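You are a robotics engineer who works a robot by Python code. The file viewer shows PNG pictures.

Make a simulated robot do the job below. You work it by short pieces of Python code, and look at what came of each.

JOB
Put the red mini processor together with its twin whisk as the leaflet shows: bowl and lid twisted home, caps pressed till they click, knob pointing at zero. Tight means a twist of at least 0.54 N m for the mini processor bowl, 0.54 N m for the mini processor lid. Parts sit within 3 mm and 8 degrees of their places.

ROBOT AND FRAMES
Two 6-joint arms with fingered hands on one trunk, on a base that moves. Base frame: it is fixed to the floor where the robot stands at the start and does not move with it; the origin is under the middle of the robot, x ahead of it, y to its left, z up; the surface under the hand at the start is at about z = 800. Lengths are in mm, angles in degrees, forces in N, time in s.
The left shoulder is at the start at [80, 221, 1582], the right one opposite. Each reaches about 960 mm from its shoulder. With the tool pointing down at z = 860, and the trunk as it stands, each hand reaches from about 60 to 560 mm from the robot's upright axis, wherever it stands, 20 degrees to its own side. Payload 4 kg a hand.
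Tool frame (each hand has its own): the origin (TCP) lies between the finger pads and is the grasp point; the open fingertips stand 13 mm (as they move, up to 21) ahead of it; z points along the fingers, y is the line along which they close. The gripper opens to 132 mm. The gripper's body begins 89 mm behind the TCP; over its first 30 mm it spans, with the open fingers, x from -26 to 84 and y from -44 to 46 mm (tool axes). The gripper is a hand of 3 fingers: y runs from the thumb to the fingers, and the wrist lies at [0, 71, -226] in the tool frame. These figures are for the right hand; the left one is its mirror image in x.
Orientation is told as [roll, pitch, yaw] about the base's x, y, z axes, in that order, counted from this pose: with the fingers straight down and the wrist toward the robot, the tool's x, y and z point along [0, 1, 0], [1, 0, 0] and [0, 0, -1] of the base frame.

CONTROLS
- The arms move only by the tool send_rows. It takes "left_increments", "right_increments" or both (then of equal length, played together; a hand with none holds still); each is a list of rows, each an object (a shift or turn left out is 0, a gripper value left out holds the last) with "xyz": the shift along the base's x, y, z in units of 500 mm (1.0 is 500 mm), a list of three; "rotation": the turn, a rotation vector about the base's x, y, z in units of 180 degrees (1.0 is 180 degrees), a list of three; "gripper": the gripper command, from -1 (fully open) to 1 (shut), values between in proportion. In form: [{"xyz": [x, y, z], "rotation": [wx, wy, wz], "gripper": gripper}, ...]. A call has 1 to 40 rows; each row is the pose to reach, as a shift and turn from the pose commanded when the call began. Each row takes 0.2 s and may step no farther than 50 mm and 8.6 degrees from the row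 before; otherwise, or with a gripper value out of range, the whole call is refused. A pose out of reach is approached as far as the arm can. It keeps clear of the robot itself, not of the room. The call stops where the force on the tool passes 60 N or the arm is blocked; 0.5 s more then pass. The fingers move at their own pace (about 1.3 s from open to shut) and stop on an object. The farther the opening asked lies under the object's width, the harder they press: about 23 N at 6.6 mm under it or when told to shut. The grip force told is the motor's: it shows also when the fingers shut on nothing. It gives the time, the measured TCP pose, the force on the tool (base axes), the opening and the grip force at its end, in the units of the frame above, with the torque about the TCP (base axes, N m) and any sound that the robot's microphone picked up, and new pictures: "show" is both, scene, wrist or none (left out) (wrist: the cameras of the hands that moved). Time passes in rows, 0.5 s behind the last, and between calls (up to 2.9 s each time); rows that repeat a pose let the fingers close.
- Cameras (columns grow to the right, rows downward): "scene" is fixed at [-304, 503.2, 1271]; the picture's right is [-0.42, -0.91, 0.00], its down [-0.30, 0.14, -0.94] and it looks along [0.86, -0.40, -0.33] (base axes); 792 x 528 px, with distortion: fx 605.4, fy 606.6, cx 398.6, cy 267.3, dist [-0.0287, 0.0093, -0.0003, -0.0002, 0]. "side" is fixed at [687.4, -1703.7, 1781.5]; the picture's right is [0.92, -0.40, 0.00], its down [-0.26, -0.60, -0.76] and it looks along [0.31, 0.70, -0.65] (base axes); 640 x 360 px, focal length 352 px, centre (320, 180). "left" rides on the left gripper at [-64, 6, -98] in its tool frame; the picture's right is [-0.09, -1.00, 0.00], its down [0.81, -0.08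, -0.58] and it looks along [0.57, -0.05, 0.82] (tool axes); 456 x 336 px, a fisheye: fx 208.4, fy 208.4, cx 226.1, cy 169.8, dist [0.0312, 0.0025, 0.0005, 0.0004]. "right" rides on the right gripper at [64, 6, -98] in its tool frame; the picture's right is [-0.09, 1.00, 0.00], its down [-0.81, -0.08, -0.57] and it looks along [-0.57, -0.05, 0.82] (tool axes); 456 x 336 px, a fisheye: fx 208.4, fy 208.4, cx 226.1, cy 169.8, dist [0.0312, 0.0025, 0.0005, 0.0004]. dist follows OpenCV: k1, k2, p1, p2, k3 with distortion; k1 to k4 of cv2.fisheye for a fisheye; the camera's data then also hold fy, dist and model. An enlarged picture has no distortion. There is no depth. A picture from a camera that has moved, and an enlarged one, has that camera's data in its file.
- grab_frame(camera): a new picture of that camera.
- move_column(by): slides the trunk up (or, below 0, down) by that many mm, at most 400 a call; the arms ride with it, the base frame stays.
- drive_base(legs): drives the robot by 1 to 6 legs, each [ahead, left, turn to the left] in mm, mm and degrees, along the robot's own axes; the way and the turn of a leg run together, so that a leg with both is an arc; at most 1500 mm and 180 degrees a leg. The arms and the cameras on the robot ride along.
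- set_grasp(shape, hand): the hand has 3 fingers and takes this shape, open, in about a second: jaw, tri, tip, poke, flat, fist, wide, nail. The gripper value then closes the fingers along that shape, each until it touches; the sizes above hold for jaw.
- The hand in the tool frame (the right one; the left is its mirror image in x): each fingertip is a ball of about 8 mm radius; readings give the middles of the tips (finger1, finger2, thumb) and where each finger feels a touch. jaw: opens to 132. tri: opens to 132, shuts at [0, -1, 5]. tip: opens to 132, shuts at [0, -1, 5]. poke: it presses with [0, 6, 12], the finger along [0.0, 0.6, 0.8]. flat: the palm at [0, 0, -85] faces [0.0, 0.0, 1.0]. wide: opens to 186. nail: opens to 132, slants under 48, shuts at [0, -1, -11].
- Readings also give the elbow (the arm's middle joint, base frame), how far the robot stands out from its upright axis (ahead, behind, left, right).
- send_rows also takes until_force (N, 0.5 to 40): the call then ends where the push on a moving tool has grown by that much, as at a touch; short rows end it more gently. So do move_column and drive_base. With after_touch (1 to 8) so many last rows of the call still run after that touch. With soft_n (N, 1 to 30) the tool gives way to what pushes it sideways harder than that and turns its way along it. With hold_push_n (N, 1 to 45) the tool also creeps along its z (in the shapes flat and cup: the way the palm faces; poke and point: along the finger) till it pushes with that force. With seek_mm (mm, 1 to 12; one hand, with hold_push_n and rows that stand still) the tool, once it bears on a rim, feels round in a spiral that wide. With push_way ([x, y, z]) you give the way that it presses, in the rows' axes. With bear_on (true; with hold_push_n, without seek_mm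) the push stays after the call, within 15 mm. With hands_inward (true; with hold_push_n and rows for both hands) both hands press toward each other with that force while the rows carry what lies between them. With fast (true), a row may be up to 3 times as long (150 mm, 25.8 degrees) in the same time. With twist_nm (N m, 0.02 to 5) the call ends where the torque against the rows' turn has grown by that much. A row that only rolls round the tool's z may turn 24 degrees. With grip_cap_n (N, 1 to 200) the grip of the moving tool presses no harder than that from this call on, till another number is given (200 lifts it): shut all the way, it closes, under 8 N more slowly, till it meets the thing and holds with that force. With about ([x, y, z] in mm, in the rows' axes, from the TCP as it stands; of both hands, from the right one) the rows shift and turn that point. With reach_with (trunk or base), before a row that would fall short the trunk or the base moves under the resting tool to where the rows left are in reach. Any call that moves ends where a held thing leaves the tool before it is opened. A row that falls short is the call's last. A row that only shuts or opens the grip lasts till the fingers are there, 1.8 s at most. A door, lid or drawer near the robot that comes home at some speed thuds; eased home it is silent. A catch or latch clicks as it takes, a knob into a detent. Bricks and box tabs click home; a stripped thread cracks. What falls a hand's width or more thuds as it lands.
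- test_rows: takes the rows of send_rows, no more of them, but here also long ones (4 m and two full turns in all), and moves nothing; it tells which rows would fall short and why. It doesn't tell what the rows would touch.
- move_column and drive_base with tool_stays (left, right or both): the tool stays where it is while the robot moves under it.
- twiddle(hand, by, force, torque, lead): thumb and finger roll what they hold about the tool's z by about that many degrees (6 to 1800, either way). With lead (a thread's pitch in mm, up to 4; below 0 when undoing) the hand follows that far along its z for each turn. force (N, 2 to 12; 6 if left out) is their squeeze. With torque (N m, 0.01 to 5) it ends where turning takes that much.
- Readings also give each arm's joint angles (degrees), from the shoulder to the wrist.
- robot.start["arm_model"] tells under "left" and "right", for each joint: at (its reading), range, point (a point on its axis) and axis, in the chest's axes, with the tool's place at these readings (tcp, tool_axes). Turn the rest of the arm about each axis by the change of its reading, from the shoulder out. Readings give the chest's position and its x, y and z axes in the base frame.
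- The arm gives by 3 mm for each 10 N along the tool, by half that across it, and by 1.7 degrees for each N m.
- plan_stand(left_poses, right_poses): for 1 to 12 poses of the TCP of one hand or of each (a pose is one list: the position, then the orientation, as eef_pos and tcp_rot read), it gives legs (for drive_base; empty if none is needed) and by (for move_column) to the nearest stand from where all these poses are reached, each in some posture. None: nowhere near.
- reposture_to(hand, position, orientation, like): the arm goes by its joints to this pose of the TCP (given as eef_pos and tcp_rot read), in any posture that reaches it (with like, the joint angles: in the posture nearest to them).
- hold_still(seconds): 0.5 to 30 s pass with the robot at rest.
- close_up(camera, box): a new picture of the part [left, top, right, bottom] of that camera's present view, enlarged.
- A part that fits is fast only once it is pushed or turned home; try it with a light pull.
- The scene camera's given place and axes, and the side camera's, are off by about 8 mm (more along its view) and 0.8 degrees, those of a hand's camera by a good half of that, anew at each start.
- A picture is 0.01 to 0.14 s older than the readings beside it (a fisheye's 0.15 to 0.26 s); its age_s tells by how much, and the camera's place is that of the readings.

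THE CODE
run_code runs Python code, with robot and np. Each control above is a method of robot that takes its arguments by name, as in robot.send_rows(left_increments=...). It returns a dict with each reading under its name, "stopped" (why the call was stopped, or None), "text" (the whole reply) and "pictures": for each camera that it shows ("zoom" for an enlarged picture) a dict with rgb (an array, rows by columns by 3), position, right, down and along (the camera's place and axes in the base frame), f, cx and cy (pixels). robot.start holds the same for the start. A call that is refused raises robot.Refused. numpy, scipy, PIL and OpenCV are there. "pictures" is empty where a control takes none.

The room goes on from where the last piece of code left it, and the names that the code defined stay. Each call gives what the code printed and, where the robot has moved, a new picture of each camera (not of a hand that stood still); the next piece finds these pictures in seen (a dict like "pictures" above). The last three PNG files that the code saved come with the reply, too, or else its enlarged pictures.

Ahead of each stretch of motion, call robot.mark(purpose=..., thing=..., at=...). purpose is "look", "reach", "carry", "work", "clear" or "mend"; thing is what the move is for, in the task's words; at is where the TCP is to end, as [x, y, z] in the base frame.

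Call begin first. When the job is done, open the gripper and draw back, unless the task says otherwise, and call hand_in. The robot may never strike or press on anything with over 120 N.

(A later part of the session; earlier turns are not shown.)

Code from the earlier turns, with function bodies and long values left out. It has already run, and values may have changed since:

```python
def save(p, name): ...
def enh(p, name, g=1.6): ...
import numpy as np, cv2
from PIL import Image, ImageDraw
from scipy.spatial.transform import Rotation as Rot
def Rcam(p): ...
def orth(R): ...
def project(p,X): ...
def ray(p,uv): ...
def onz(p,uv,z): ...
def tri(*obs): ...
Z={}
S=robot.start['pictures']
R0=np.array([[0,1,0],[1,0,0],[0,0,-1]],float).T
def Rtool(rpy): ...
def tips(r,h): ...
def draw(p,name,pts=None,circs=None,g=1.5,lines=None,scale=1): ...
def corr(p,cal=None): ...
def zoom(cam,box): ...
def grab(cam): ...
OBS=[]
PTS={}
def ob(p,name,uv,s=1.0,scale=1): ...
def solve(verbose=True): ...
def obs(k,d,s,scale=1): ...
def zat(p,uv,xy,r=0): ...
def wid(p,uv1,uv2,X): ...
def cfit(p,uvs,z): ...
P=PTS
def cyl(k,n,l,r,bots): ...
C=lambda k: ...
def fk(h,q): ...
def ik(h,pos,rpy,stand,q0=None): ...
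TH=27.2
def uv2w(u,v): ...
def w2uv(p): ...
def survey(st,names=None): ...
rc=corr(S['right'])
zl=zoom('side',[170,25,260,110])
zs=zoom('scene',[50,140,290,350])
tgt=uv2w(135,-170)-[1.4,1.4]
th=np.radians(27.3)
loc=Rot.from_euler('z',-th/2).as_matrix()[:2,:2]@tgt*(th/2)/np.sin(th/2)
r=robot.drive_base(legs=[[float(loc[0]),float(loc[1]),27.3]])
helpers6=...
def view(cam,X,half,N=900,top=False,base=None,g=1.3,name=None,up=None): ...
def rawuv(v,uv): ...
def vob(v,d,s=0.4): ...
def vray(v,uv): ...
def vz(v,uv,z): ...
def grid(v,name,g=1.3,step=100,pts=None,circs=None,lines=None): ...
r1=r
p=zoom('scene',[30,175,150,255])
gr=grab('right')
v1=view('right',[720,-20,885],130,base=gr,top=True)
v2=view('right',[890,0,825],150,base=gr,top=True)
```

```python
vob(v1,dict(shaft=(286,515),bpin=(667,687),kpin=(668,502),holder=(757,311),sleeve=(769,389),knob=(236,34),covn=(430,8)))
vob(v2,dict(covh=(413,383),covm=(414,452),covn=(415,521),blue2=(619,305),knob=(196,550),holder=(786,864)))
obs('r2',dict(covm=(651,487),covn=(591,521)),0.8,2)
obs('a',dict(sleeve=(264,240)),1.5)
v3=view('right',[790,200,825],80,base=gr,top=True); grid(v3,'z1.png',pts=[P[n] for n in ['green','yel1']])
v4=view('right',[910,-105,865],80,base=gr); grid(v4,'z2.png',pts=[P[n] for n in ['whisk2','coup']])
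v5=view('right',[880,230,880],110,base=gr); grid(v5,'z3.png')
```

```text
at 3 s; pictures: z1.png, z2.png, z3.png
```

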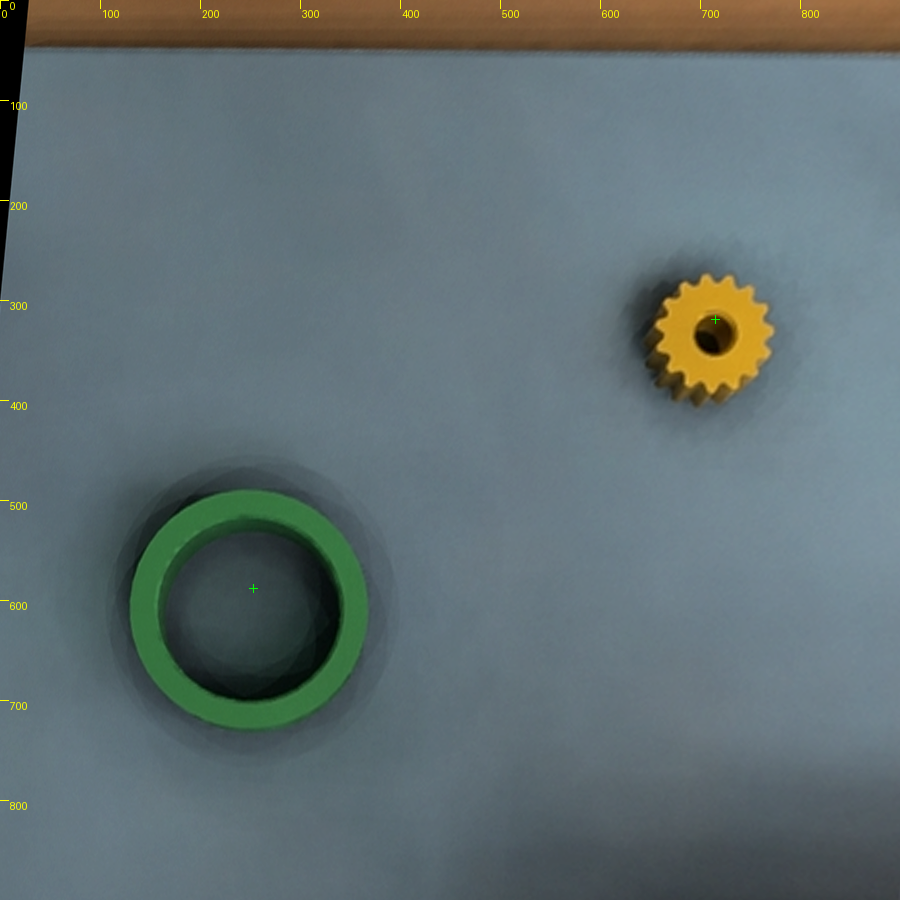

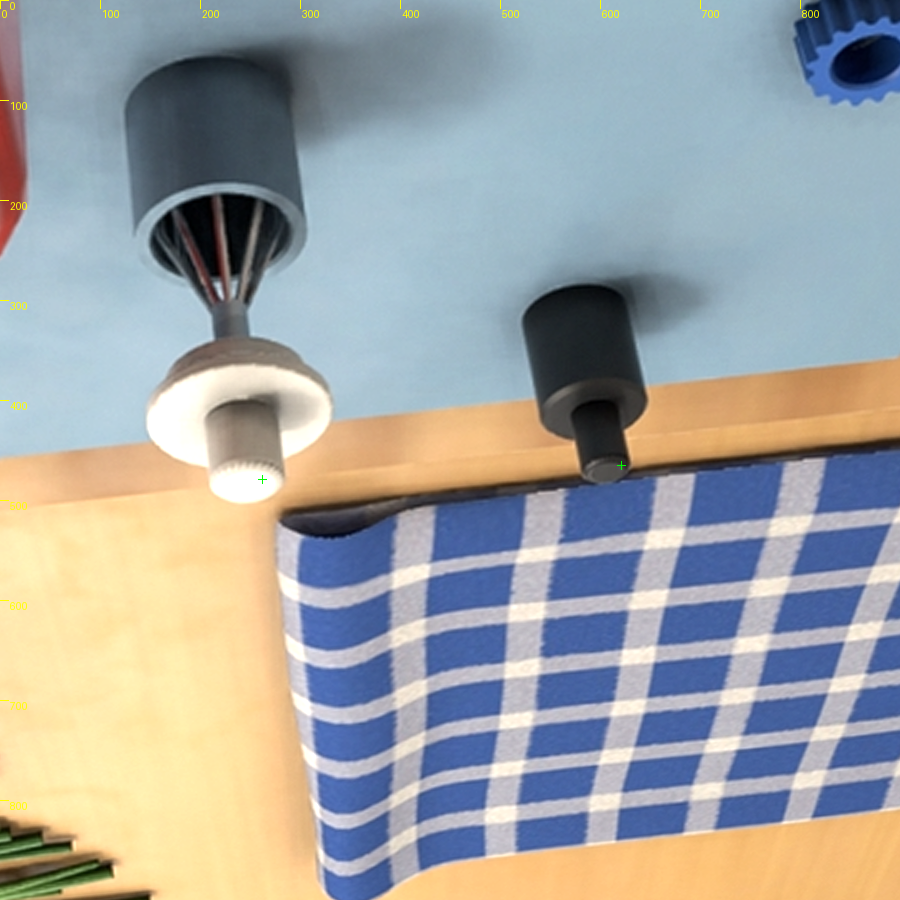

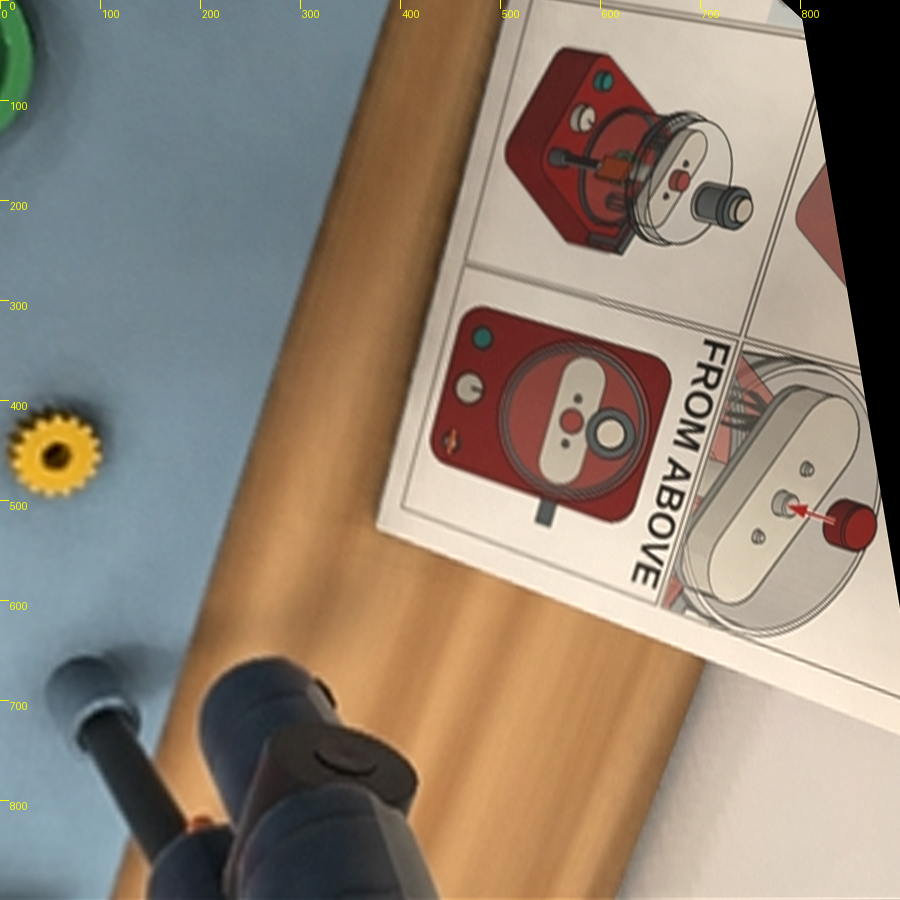

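```python
vob(v3,dict(yel1=(715,333),green=(249,610)))
vob(v4,dict(whisk2=(247,483),coup=(605,470)))
solve()
gs=grab('scene'); tr1=tips(r1,'right'); tl1=tips(r1,'left')
v6=view('scene',r1['right_eef_pos'],110,base=gs); grid(v6,'z1.png',pts=tr1,g=1.6)
gd=grab('side')
v7=view('side',r1['right_eef_pos'],130,base=gd); grid(v7,'z2.png',pts=tr1,g=1.3)
```

```text
scene [-0.83, -3.51, -3.07, 0.46, -0.34, 0.94] sd [3.19, 2.77, 1.71, 0.15, 0.17, 0.13]
side [-1.02, 1.79, 7.32, -0.05, 0.36, -0.17] sd [4.68, 4.02, 7.63, 0.17, 0.15, 0.18]
left [4.02, -2.47, 2.04, -0.04, -0.12, -0.07] sd [1.71, 1.35, 1.77, 0.31, 0.34, 0.31]
right [1.64, -2.92, -1.3, 0.19, -0.11, -0.16] sd [0.97, 0.86, 0.88, 0.16, 0.18, 0.12]
blue2 [961.8 -29.7 822.6] sd [1.7 1.4 1.5] [('si', 0.2), ('sc', 0.4), ('ri', 0.6), ('ri', 0.1)]
bpin [690.8 -97.4 891.1] sd [1.1 1.  0.9] [('si', 0.7), ('sc', 0.4), ('ri', 0.5), ('ri', 0.1)]
coup [ 957.5 -122.1  850.4] sd [1.7 1.6 1.5] [('si', 1.0), ('ri', 0.7), ('ri', 0.2)]
covh [900.1  25.8 832.3] sd [1.5 1.2 1.4] [('si', 0.7), ('sc', 0.1), ('ri', 0.7), ('ri', 0.2)]
covm [880.8  15.2 831.9] sd [1.6 1.4 1.7] [('ri', 0.1), ('ri', 0.5)]
covn [860.9   4.7 832.1] sd [1.5 1.4 1.6] [('ri', 0.2), ('ri', 0.2), ('ri', 0.5)]
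green [749.6 218.  826.9] sd [1.1 0.8 1.2] [('si', 2.1), ('sc', 0.8), ('ri', 0.4)]
holder [789.8 -50.6 906.7] sd [1.1 1.1 1. ] [('si', 0.5), ('sc', 0.3), ('ri', 0.0), ('ri', 0.2), ('ri', 0.0)]
knob [ 724.1  190.6 1083.1] sd [ 98.1 130.2 256.6] [('ri', 0.0), ('ri', 0.0)]
kpin [736.8 -74.1 890.8] sd [1.1 1.  1. ] [('si', 0.1), ('sc', 0.2), ('ri', 0.4), ('ri', 0.1)]
orange [418.3 416.5 821.8] sd [1.8 1.  1.6] [('sc', 0.1), ('le', 0.1)]
pin1 [663.1 362.2 851.2] sd [1.7 0.9 1.3] [('si', 0.9), ('sc', 0.2)]
pin2 [684.4 321.6 851. ] sd [1.7 0.9 1.3] [('si', 1.2), ('sc', 0.3)]
pusher [435.7 367.9 855.7] sd [1.8 1.  1.3] [('sc', 0.1), ('si', 0.9)]
redcap [699.9 402.2 823.8] sd [1.6 0.9 1.4] [('si', 0.2), ('sc', 0.1), ('si', 0.8)]
shaft [686.5  25.6 898.2] sd [1.  0.8 0.9] [('si', 0.1), ('sc', 0.5), ('ri', 1.0), ('si', 0.7), ('ri', 0.2)]
sleeve [ 785.4 -123.3  864. ] sd [1.3 1.8 1.4] [('ri', 0.1), ('si', 1.0)]
spindle [488.6 399.2 891.7] sd [1.8 0.9 1.2] [('sc', 0.1), ('si', 0.4)]
teal [421.4 473.  825.3] sd [1.5 0.9 1.4] [('sc', 0.1), ('si', 0.2), ('le', 0.1)]
tl00 [515.7 582.8 980.5] sd [0.7 0.6 0.6] [('sc', 0.5), ('le', 1.4)]
tl01 [516.1 607.1 980.5] sd [0.7 0.7 0.7] [('le', 0.7)]
tl02 [366.9 594.7 981.9] sd [0.7 0.7 0.7] [('sc', 1.4)]
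tr00 [665.8 -45.1 981.3] sd [0.7 0.6 0.6] [('sc', 0.6), ('ri', 1.1)]
tr01 [665.5 -69.  981.4] sd [0.6 0.6 0.6] [('sc', 0.3), ('si', 0.5), ('ri', 0.7)]
tr02 [517.7 -57.7 982.7] sd [0.6 0.6 0.6] [('sc', 0.3), ('si', 1.4), ('ri', 1.8)]
whisk1 [765.6 304.1 888.8] sd [1.6 0.9 1.3] [('si', 0.8), ('sc', 0.0), ('si', 1.2)]
whisk2 [862.8 -88.  889.7] sd [1.4 1.3 1.2] [('si', 1.1), ('sc', 0.0), ('ri', 0.2), ('ri', 0.1)]
yel1 [831.9 167.1 822.8] sd [1.2 0.9 1.4] [('si', 0.7), ('sc', 0.5), ('ri', 0.2)]
at 3 s; pictures: z1.png, z2.png
```

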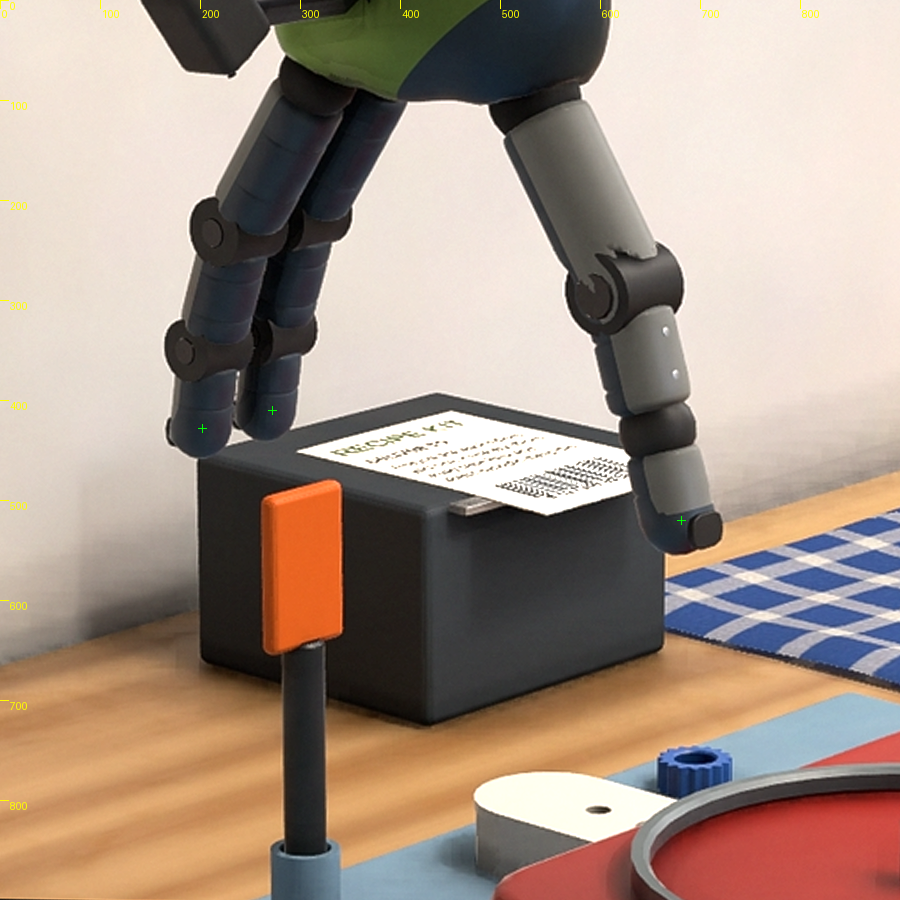

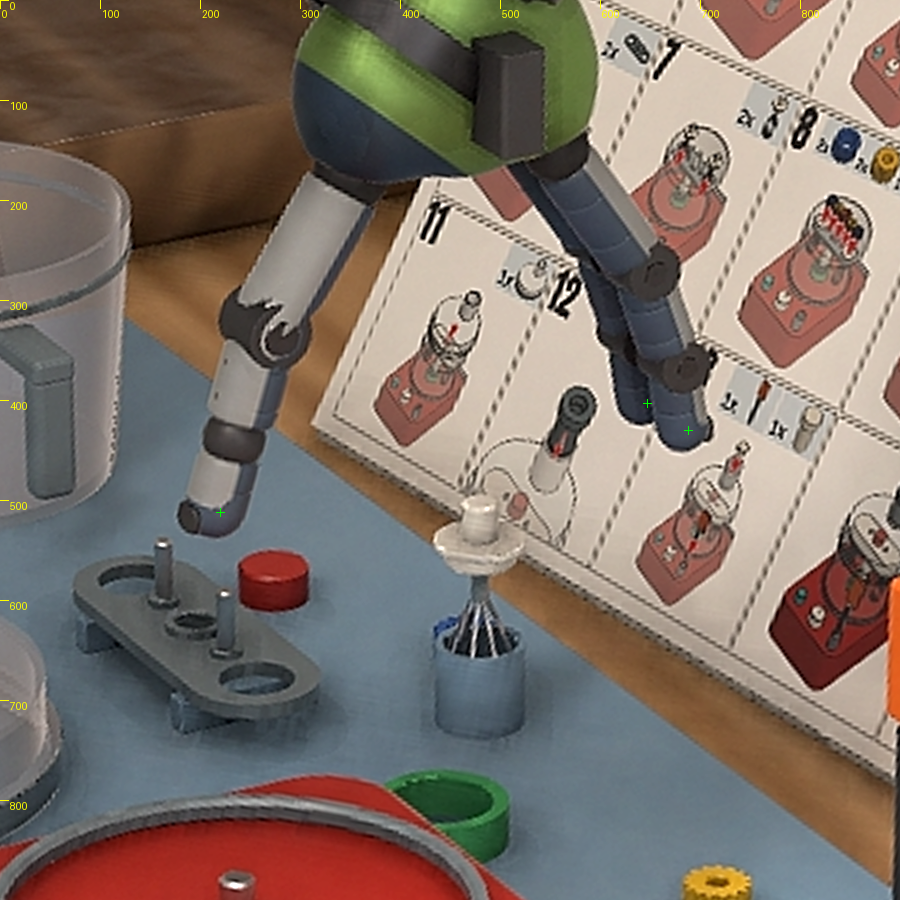

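```python
helpers7=r'''
from scipy.spatial.transform import Slerp
ST={}
GR={'left':-1.0,'right':-1.0}
def keep(r):
    for k,v in r.items():
        if k not in('pictures',): ST[k]=v
    return r
def pos(h): return np.array(ST[h+'_eef_pos'],float)
def rpy(h): return np.array(ST[h+'_tcp_rot'],float)
def g_of(w,full=132.): return float(np.clip(1-2*w/full,-1,1))
def _dense(h,wps,rad):
    """wps: list of (pos, yaw or rpy or None, gripper or None) -> dense smooth curve in (x,y,z,roll,pitch,yaw,grip)"""
    cur=np.r_[pos(h),rpy(h),GR[h]]; K=[cur]
    for w in wps:
        w=list(w)+[None]*(3-len(w)); k=K[-1].copy()
        if w[0] is not None: k[:3]=w[0]
        if w[1] is not None:
            k[3:6]=[0,0,w[1]] if np.isscalar(w[1]) else w[1]
            k[5]=K[-1][5]+((k[5]-K[-1][5]+180)%360-180)
        if w[2] is not None: k[6]=w[2]
        K.append(k)
    K=np.array(K); out=[K[0]]
    for i in range(1,len(K)-1):
        l0=np.linalg.norm(K[i,:3]-K[i-1,:3]); l1=np.linalg.norm(K[i+1,:3]-K[i,:3])
        r=rad[i-1] if not np.isscalar(rad) else rad
        a=K[i]+(K[i-1]-K[i])*min(0.5,r/max(l0,1e-6)); b=K[i]+(K[i+1]-K[i])*min(0.5,r/max(l1,1e-6))
        out+=list(np.linspace(out[-1],a,20)[1:])
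        out+=[(1-t)**2*a+2*t*(1-t)*K[i]+t*t*b for t in np.linspace(0,1,16)[1:]]
    out+=list(np.linspace(out[-1],K[-1],20)[1:])
    return np.array(out)
def _len(D,step,turn):
    d=np.diff(D,axis=0)
    return np.r_[0,np.cumsum(np.maximum(np.maximum(np.linalg.norm(d[:,:3],axis=1)/step,np.linalg.norm(d[:,3:6],axis=1)/turn),np.abs(d[:,6])/0.35)+1e-9)]
def _prof(n,ease):
    w=np.ones(n)
    if ease and n>=4: w[0]=0.55; w[-1]=0.35; w[-2]=0.75
    return np.cumsum(w)/w.sum(), w.sum()
def rows_for(left=None,right=None,step=45,turn=8,rad=30,ease=True):
    W={h:w for h,w in(('left',left),('right',right)) if w}
    D={h:_dense(h,w,rad) for h,w in W.items()}; L={h:_len(D[h],step,turn) for h in W}
    need=max(l[-1] for l in L.values()); n=1
    while _prof(n,ease)[1]<need: n+=1
    fr=_prof(n,ease)[0]; out={}; Q={}
    for h in W:
        q=np.stack([np.interp(fr*L[h][-1],L[h],D[h][:,j]) for j in range(7)],1); Q[h]=q
        R0_=Rot.from_euler('xyz',rpy(h),degrees=True)
        out[h+'_increments']=[dict(xyz=((k[:3]-pos(h))/500).tolist(),rotation=((Rot.from_euler('xyz',k[3:6],degrees=True)*R0_.inv()).as_rotvec()/np.pi).tolist(),gripper=float(np.clip(k[6],-1,1))) for k in q]
    return out,Q
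def stand(): 
    x,y,hd=ST['robot x, y, heading']; return (x,y,hd,ST['chest position'][2])
def check(Q,every=2):
    for h,q in Q.items():
        q0=np.array(ST[h+'_joint angles']); ms=[]
        for k in list(q[::every])+[q[-1]]:
            q0,e,m=ik(h,k[:3],k[3:6],stand(),q0); ms.append(round(m) if e<0.5 else -round(e,1))
        print(h,'rows',len(q),'joint margins',ms,'end q',np.round(q0))
def say(r,hs):
    if r.get('stopped'): print('STOPPED:',r['stopped'])
    for h in hs:
        print(h,'t',r.get('time_s'),'pos',r[h+'_eef_pos'],'rot',r[h+'_tcp_rot'],'F',r[h+'_ft_force'],'T',r[h+'_torque'],'w',r[h+'_width'],'grip',r[h+'_grasp_force'],'tips',r[h+'_fingertips'],'chest z',r['chest position'][2])
    std=('time_s','left_eef','left_tcp','left_ft_force:','left_torque:','left_width','left_grasp','left_shape','left_fingertips','left_joint','left_elbow','right_eef','right_tcp','right_ft_force:','right_torque:','right_width','right_grasp','right_shape','right_fingertips','right_joint','right_elbow','trunk travel','robot x','stands out','chest ')
    for l in r['text'].split('\n'):
        if l.strip() and not l.startswith(std): print('  >',l)
def go(left=None,right=None,step=45,turn=8,rad=30,ease=True,dry=False,hold=0,**kw):
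    rows,Q=rows_for(left,right,step,turn,rad,ease)
    if dry:
        check(Q); print(robot.test_rows(**{k:v[:40] for k,v in rows.items()})['text']); return
    for k in rows: rows[k]+= [rows[k][-1]]*hold
    r=keep(robot.send_rows(**rows,**kw))
    for h in Q: GR[h]=float(np.clip(Q[h][-1,6],-1,1))
    say(r,list(Q)); return r
def grip(h,g,**kw):
    r=keep(robot.send_rows(**{h+'_increments':[dict(gripper=float(g))]},**kw)); GR[h]=float(g); say(r,[h]); return r
def mark(purpose,thing,at): robot.mark(purpose=purpose,thing=thing,at=[round(float(v),1) for v in at])
def V(*a): return np.array(a,float)
def up(p,z): return V(p[0],p[1],z)
def t2w(h,x): return pos(h)+Rtool(rpy(h))@np.array(x,float)
def w2t(h,X): return Rtool(rpy(h)).T@(np.array(X,float)-pos(h))
'''
open('helpers.py','a').write(helpers7); exec(helpers7)
keep(r1)
OBS[:]=[o for o in OBS if o[1]!='knob']; PTS.pop('knob')
print('knob',vz(v2,(196,550),828))
Lw=[(V(380,540,1045),TH+60,g_of(80)),(up(P['teal'],1045),TH+120,g_of(46))]
Rw=[(V(840,20,1045),TH-45,g_of(90)),(up(P['coup'],1045),TH-115,g_of(46))]
go(Lw,Rw,rad=80,dry=True)
```

```text
knob [821.7  61.4 828. ]
left rows 17 joint margins [-3.0, -34.0, -46.3, -59.5, -73.5, -88.0, -103.0, -119.3, -128.8, -128.8] end q [ 36.  56.   0.   2.  42. -96.  75.]
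right rows 17 joint margins [0, -9.6, -13.8, -6.4, 3, 8, 15, 23, 27, 27] end q [ 21.  37.   0.  54.  40. -88.  93.]
left hand would fall short: row 1, 2, 3, 4, 5, 6, 7, 8, 9, 10, 11, 12, 13, 14, 15, 16, 17 (row 1: joint 5 at its end (1 is at the shoulder); short by 5.0 mm and 2.0 degrees; another posture of the arm reaches the last pose; with reach_with the robot looks for a place from which the rows are in reach)
right hand would fall short: row 1, 2, 3, 4, 5, 6, 7, 8, 9, 10 (row 1: joint 5 at its end (1 is at the shoulder); short by 8.0 mm and 2.0 degrees; another posture of the arm reaches the last pose; with reach_with the robot looks for a place from which the rows are in reach)
left fingertips at the last pose, as now bent (base frame): [[367.0, 522.0, 1041.0], [354.0, 501.0, 1041.0], [486.0, 431.0, 1042.0]]
right fingertips at the last pose, as now bent (base frame): [[972.0, -196.0, 1042.0], [948.0, -197.0, 1042.0], [954.0, -48.0, 1043.0]]
at 3 s; pictures: scene, side
```

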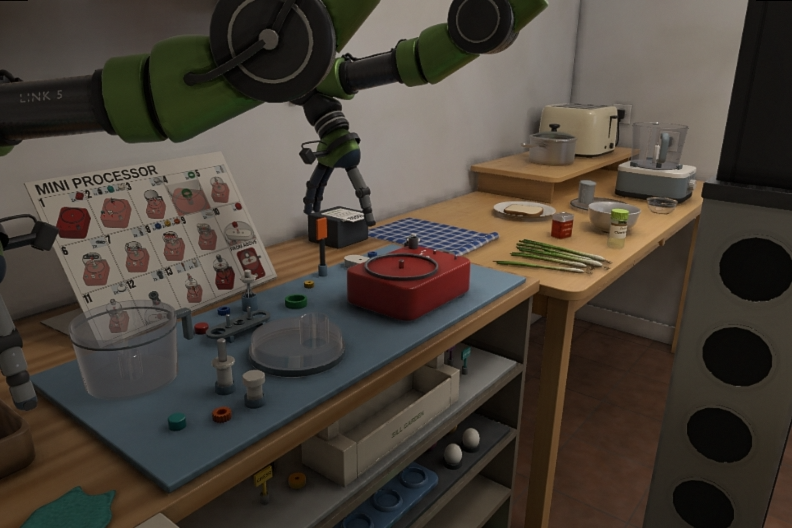

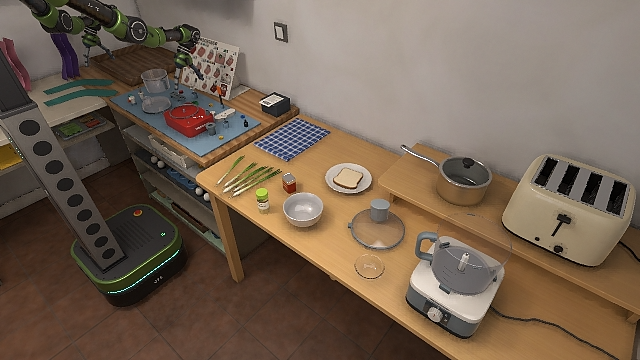

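```python
helpers8=r'''
def fkw(h,q,st=None):
    x,y,hd,zc=st or stand(); Rz=Rot.from_euler('z',hd,degrees=True).as_matrix()
    p,R,_=fk(h,q); return Rz@(p+[3.3,1.2,0])+[x,y,zc], Rot.from_matrix(Rz@R@R0.T).as_euler('xyz',degrees=True)
def jway(h,p,yaw,g=None,n=8,frm=None,q1=None):
    q0=np.array(ST[h+'_joint angles']) if frm is None else ik(h,frm[0],[0,0,frm[1]],stand())[0]
    p0,a0=(pos(h),rpy(h)) if frm is None else (np.array(frm[0]),V(0,0,frm[1]))
    q1,e,m=ik(h,p,[0,0,yaw],stand(),q1); assert e<0.5,(q1,e)
    f0,b0=fkw(h,q0); db=(a0-b0+180)%360-180; out=[]
    for t in np.linspace(0,1,n+1)[1:]:
        f,b=fkw(h,q0+(q1-q0)*t); out.append((f+(p0-f0)*(1-t),b+db*(1-t),None if g is None else GR[h]+(g-GR[h])*t))
    return out
'''
open('helpers.py','a').write(helpers8); exec(helpers8)
Lw=jway('left',up(P['teal'],1045),TH+125,g_of(46)); Rw=jway('right',up(P['coup'],1045),TH-115,g_of(46))
for w in Lw+Rw: print(w[0],w[1])
go(Lw,Rw,dry=True)
```

```text
[338.4 647.8 981.7] [ 5.6 -8.8 40.9]
[355.6 650.7 984.4] [  7.1 -17.2  55.9]
[367.8 644.9 990.4] [  4.7 -23.2  72.8]
[376.9 629.4 997.7] [ -0.3 -25.4  91.3]
[ 385.2  603.8 1005.4] [ -5.2 -23.1 109.5]
[ 394.8  568.5 1014.4] [ -7.5 -17.  125.8]
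[ 406.9  524.4 1026.6] [ -5.9  -8.8 139.8]
[ 421.4  473.  1045. ] [ -0.    0.  152.2]
[789.  104.6 988.5] [-1.  -3.5 13.5]
[826.1  78.2 993.3] [-1.  -6.4 -0.5]
[858.9  47.9 999.4] [ -0.4  -8.2 -15. ]
[ 887.1   15.  1006.4] [  0.5  -8.8 -29.7]
[ 910.5  -19.4 1014.4] [  1.4  -8.2 -44.4]
[ 929.6  -54.3 1023.3] [  1.8  -6.4 -59.1]
[ 945.   -88.7 1033.4] [  1.4  -3.6 -73.6]
[ 957.5 -122.1 1045. ] [  0.    0.  -87.8]
left rows 19 joint margins [2, 3, 4, 6, 7, 8, 9, 10, 12, 13, 13] end q [  35.    6.    0.  100.   41. -102.  101.]
right rows 19 joint margins [3, 5, 8, 11, 14, 16, 19, 22, 25, 27, 27] end q [ 21.  37.   0.  54.  40. -88.  93.]
every row is in reach
left fingertips at the last pose, as now bent (base frame): [[363.0, 517.0, 1041.0], [352.0, 495.0, 1041.0], [489.0, 437.0, 1042.0]]
right fingertips at the last pose, as now bent (base frame): [[972.0, -196.0, 1042.0], [948.0, -197.0, 1042.0], [954.0, -48.0, 1043.0]]
at 3 s; pictures: scene, side
```

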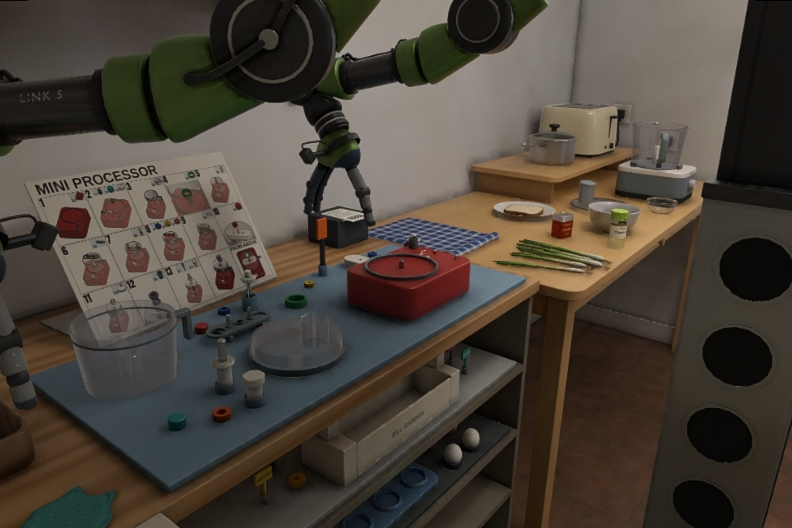

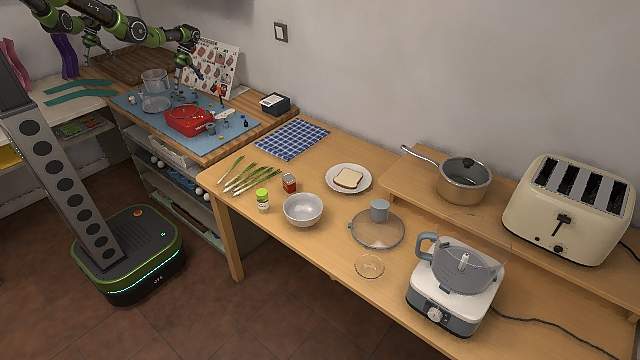

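```python
mark('reach','coupling and button',up(P['coup'],1045))
r=go(Lw,Rw)
mark('reach','coupling and button',up(P['coup'],905))
r=keep(robot.move_column(by=-140)); say(r,['left','right'])
gr=grab('right'); gl=grab('left')
v1=view('right',P['coup']-[0,0,10],60,base=gr); grid(v1,'z1.png',pts=[P['coup']])
v2=view('left',P['teal'],60,base=gl); grid(v2,'z2.png',pts=[P['teal'],P['orange']])
```

```text
left t 7.9 pos [421.9, 471.3, 1047.3] rot [0.2, -0.2, 152.1] F [-0.3, 0.2, 0.4] T [0.01, 0.01, 0.0] w 45.8 grip 0.1 tips [[-11.4, 31.1, 6.5], [11.5, 31.6, 6.0], [0.9, -32.7, 4.5]] chest z 1581.3
right t 7.9 pos [955.3, -124.1, 1046.6] rot [0.0, -0.1, -87.7] F [0.0, 0.3, 0.0] T [0.0, -0.03, -0.01] w 45.6 grip 0.1 tips [[12.9, 30.4, 5.4], [-12.0, 29.6, 4.6], [-0.5, -32.1, 4.2]] chest z 1581.3
  > left joints allow a turn about the tool's z of: [20.0, -70.0]
  > right joints allow a turn about the tool's z of: [70.0, -50.0]
left t 10.0 pos [420.9, 472.7, 907.9] rot [0.2, -0.2, 152.0] F [0.8, -0.1, 0.0] T [0.02, 0.01, -0.01] w 45.8 grip 0.1 tips [[-11.4, 31.1, 6.5], [11.5, 31.6, 6.0], [0.9, -32.7, 4.5]] chest z 1442.5
right t 10.0 pos [957.2, -123.1, 907.2] rot [0.0, -0.1, -87.7] F [0.2, -0.1, -0.3] T [0.01, -0.02, -0.02] w 45.6 grip 0.0 tips [[12.9, 30.4, 5.4], [-12.0, 29.6, 4.6], [-0.5, -32.1, 4.2]] chest z 1442.5
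at 10 s; pictures: scene, right, left, side, z1.png, z2.png
```

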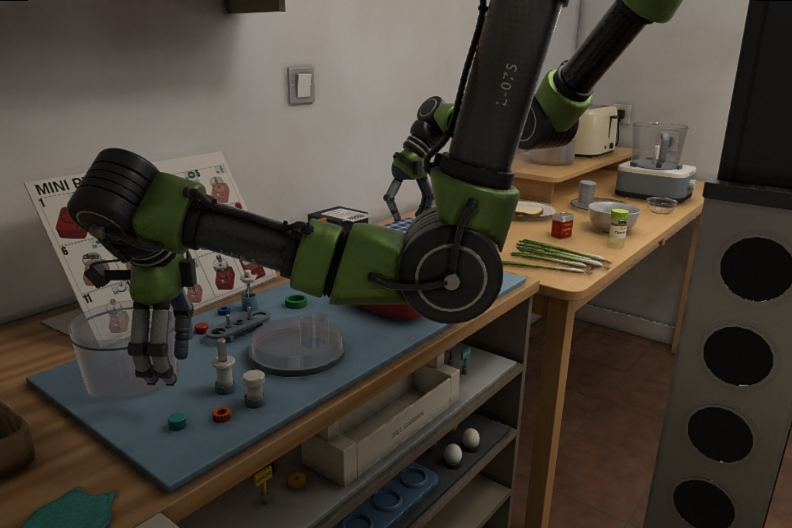

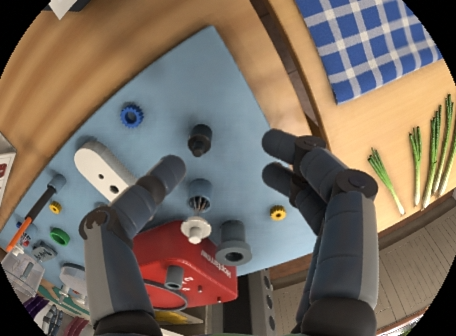

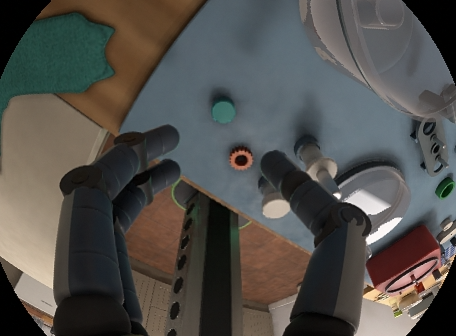

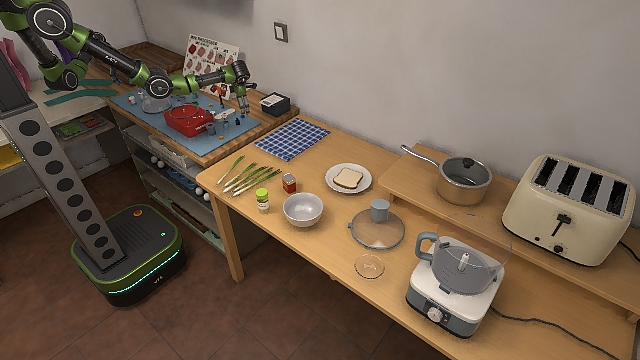

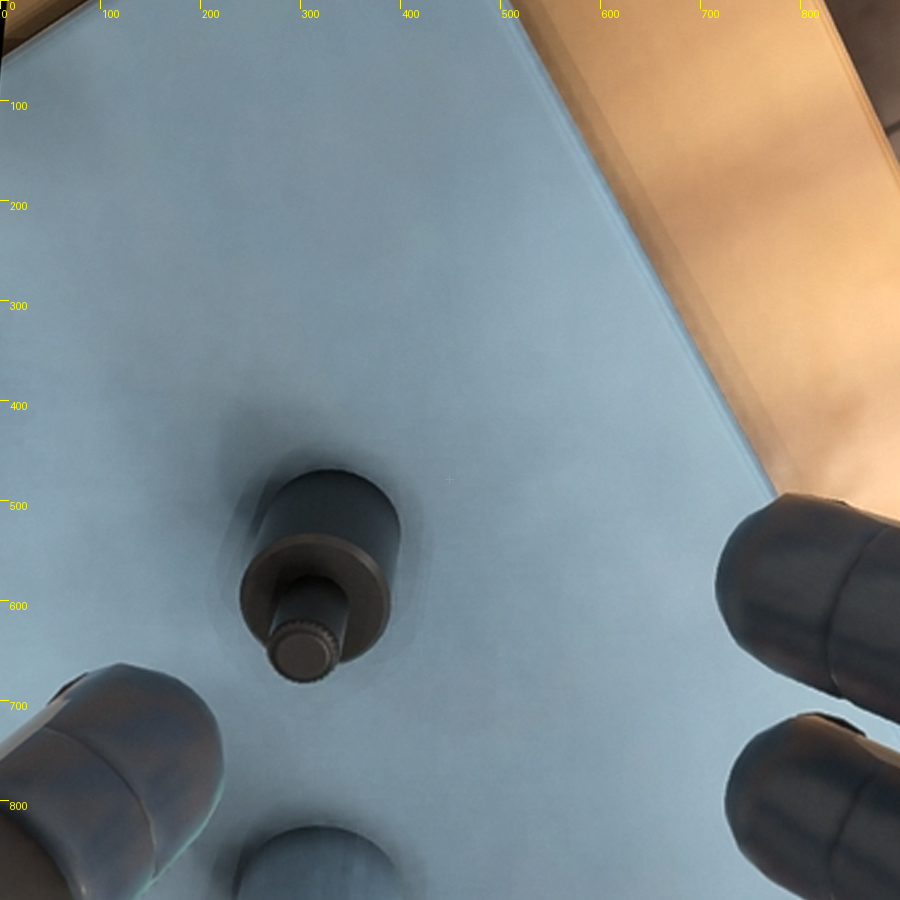

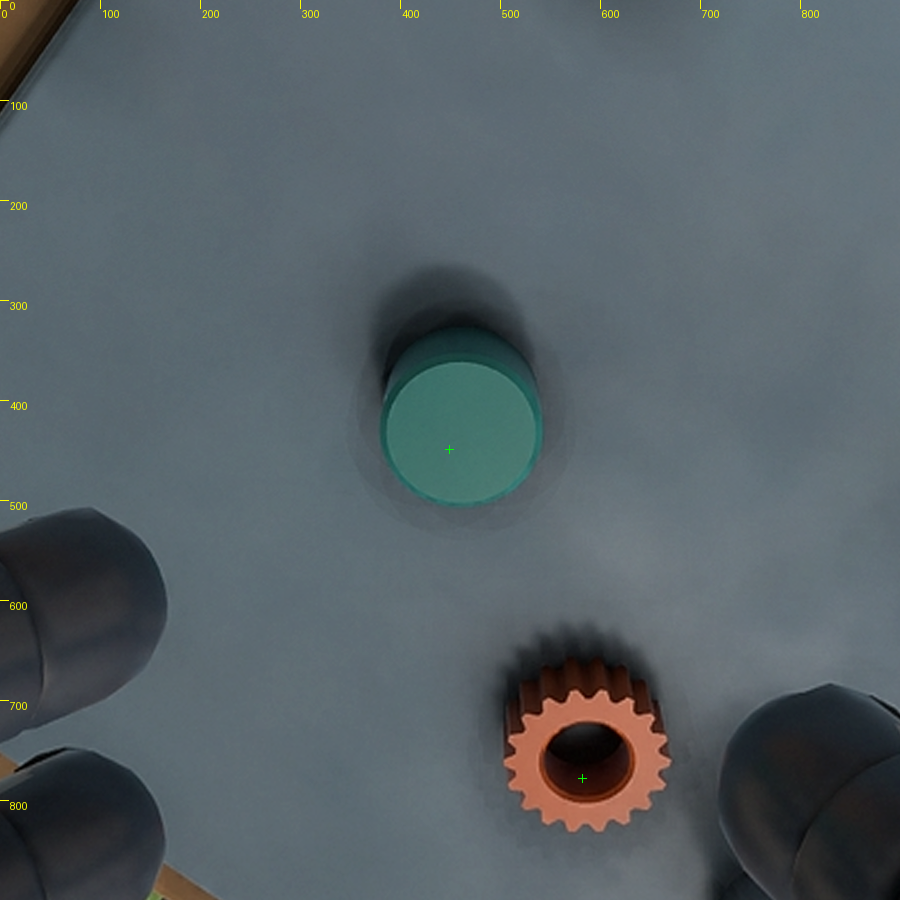

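```python
print(gr['position'],t2w('right',[64,6,-98]))
draw(corr(gr),'z1.png',pts=[P[n] for n in ['coup','blue2','whisk2','sleeve','holder','covm','covh','yel1','green']],g=1.2,scale=2)
v3=view('side',P['coup']-[0,0,10],110); grid(v3,'z2.png',pts=[P[n] for n in ['coup','blue2','whisk2','sleeve','holder','covm','covh']]+list(tips(ST,'right')))
print(vz(v1,(302,652),850), tri(vray(v1,(302,652)),vray(v4,(605,470))))
```

```text
[1021.1 -125.5 1005.1] [1021.4 -126.4 1005.2]
[934.  -99.6 850. ] (array([ 942.7, -102.5,  865.1]), array([0., 0.]))
at 10 s; pictures: z1.png, z2.png
```

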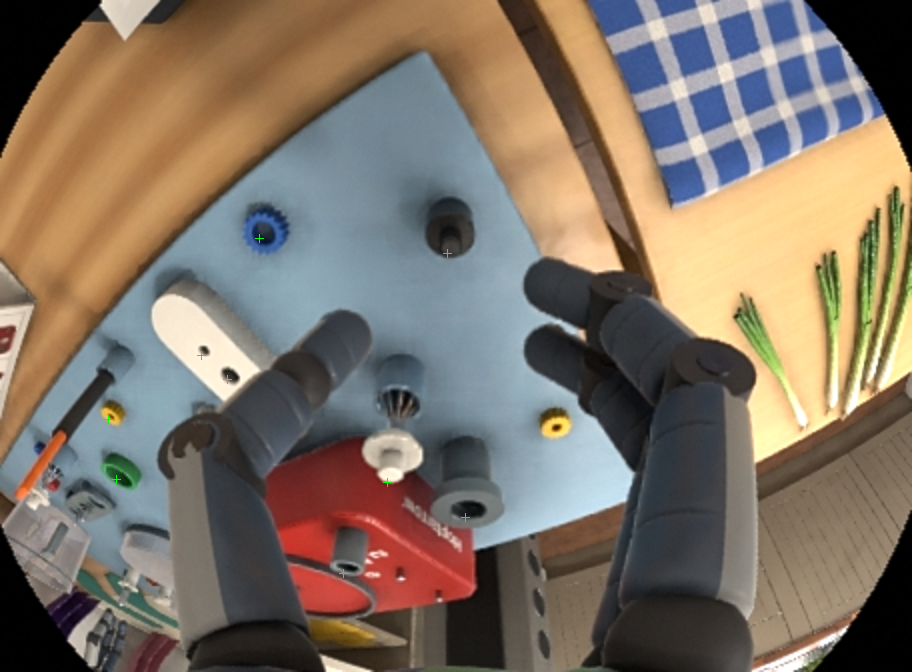

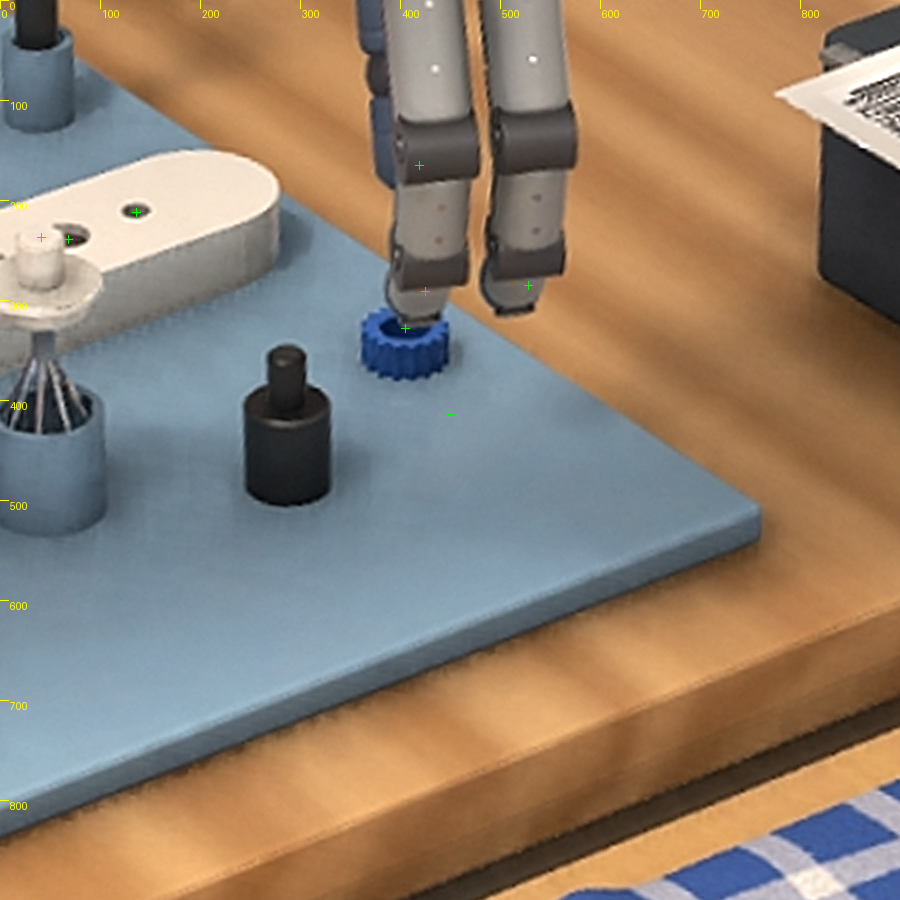

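```python
OBS[:]=[(o[0],'coup0' if o[1]=='coup' else o[1],o[2],o[3]) for o in OBS]; PTS['coup0']=PTS.pop('coup')
vob(v2,dict(teal=(461,432),orange=(587,761)))
gr=grab('right')
v1=view('right',[934,-60,830],75,base=gr,top=True); grid(v1,'z1.png',pts=[P[n] for n in ['blue2','covm','covh']])
v4=view('right',[830,-120,860],90,base=gr); grid(v4,'z2.png',pts=[P[n] for n in ['whisk2','sleeve','holder','kpin','bpin']])
gl=grab('left')
v5=view('left',[470,400,860],75,base=gl); grid(v5,'z3.png',pts=[P[n] for n in ['spindle','pusher','orange']])
```

```text
at 10 s; pictures: z1.png, z2.png, z3.png
```

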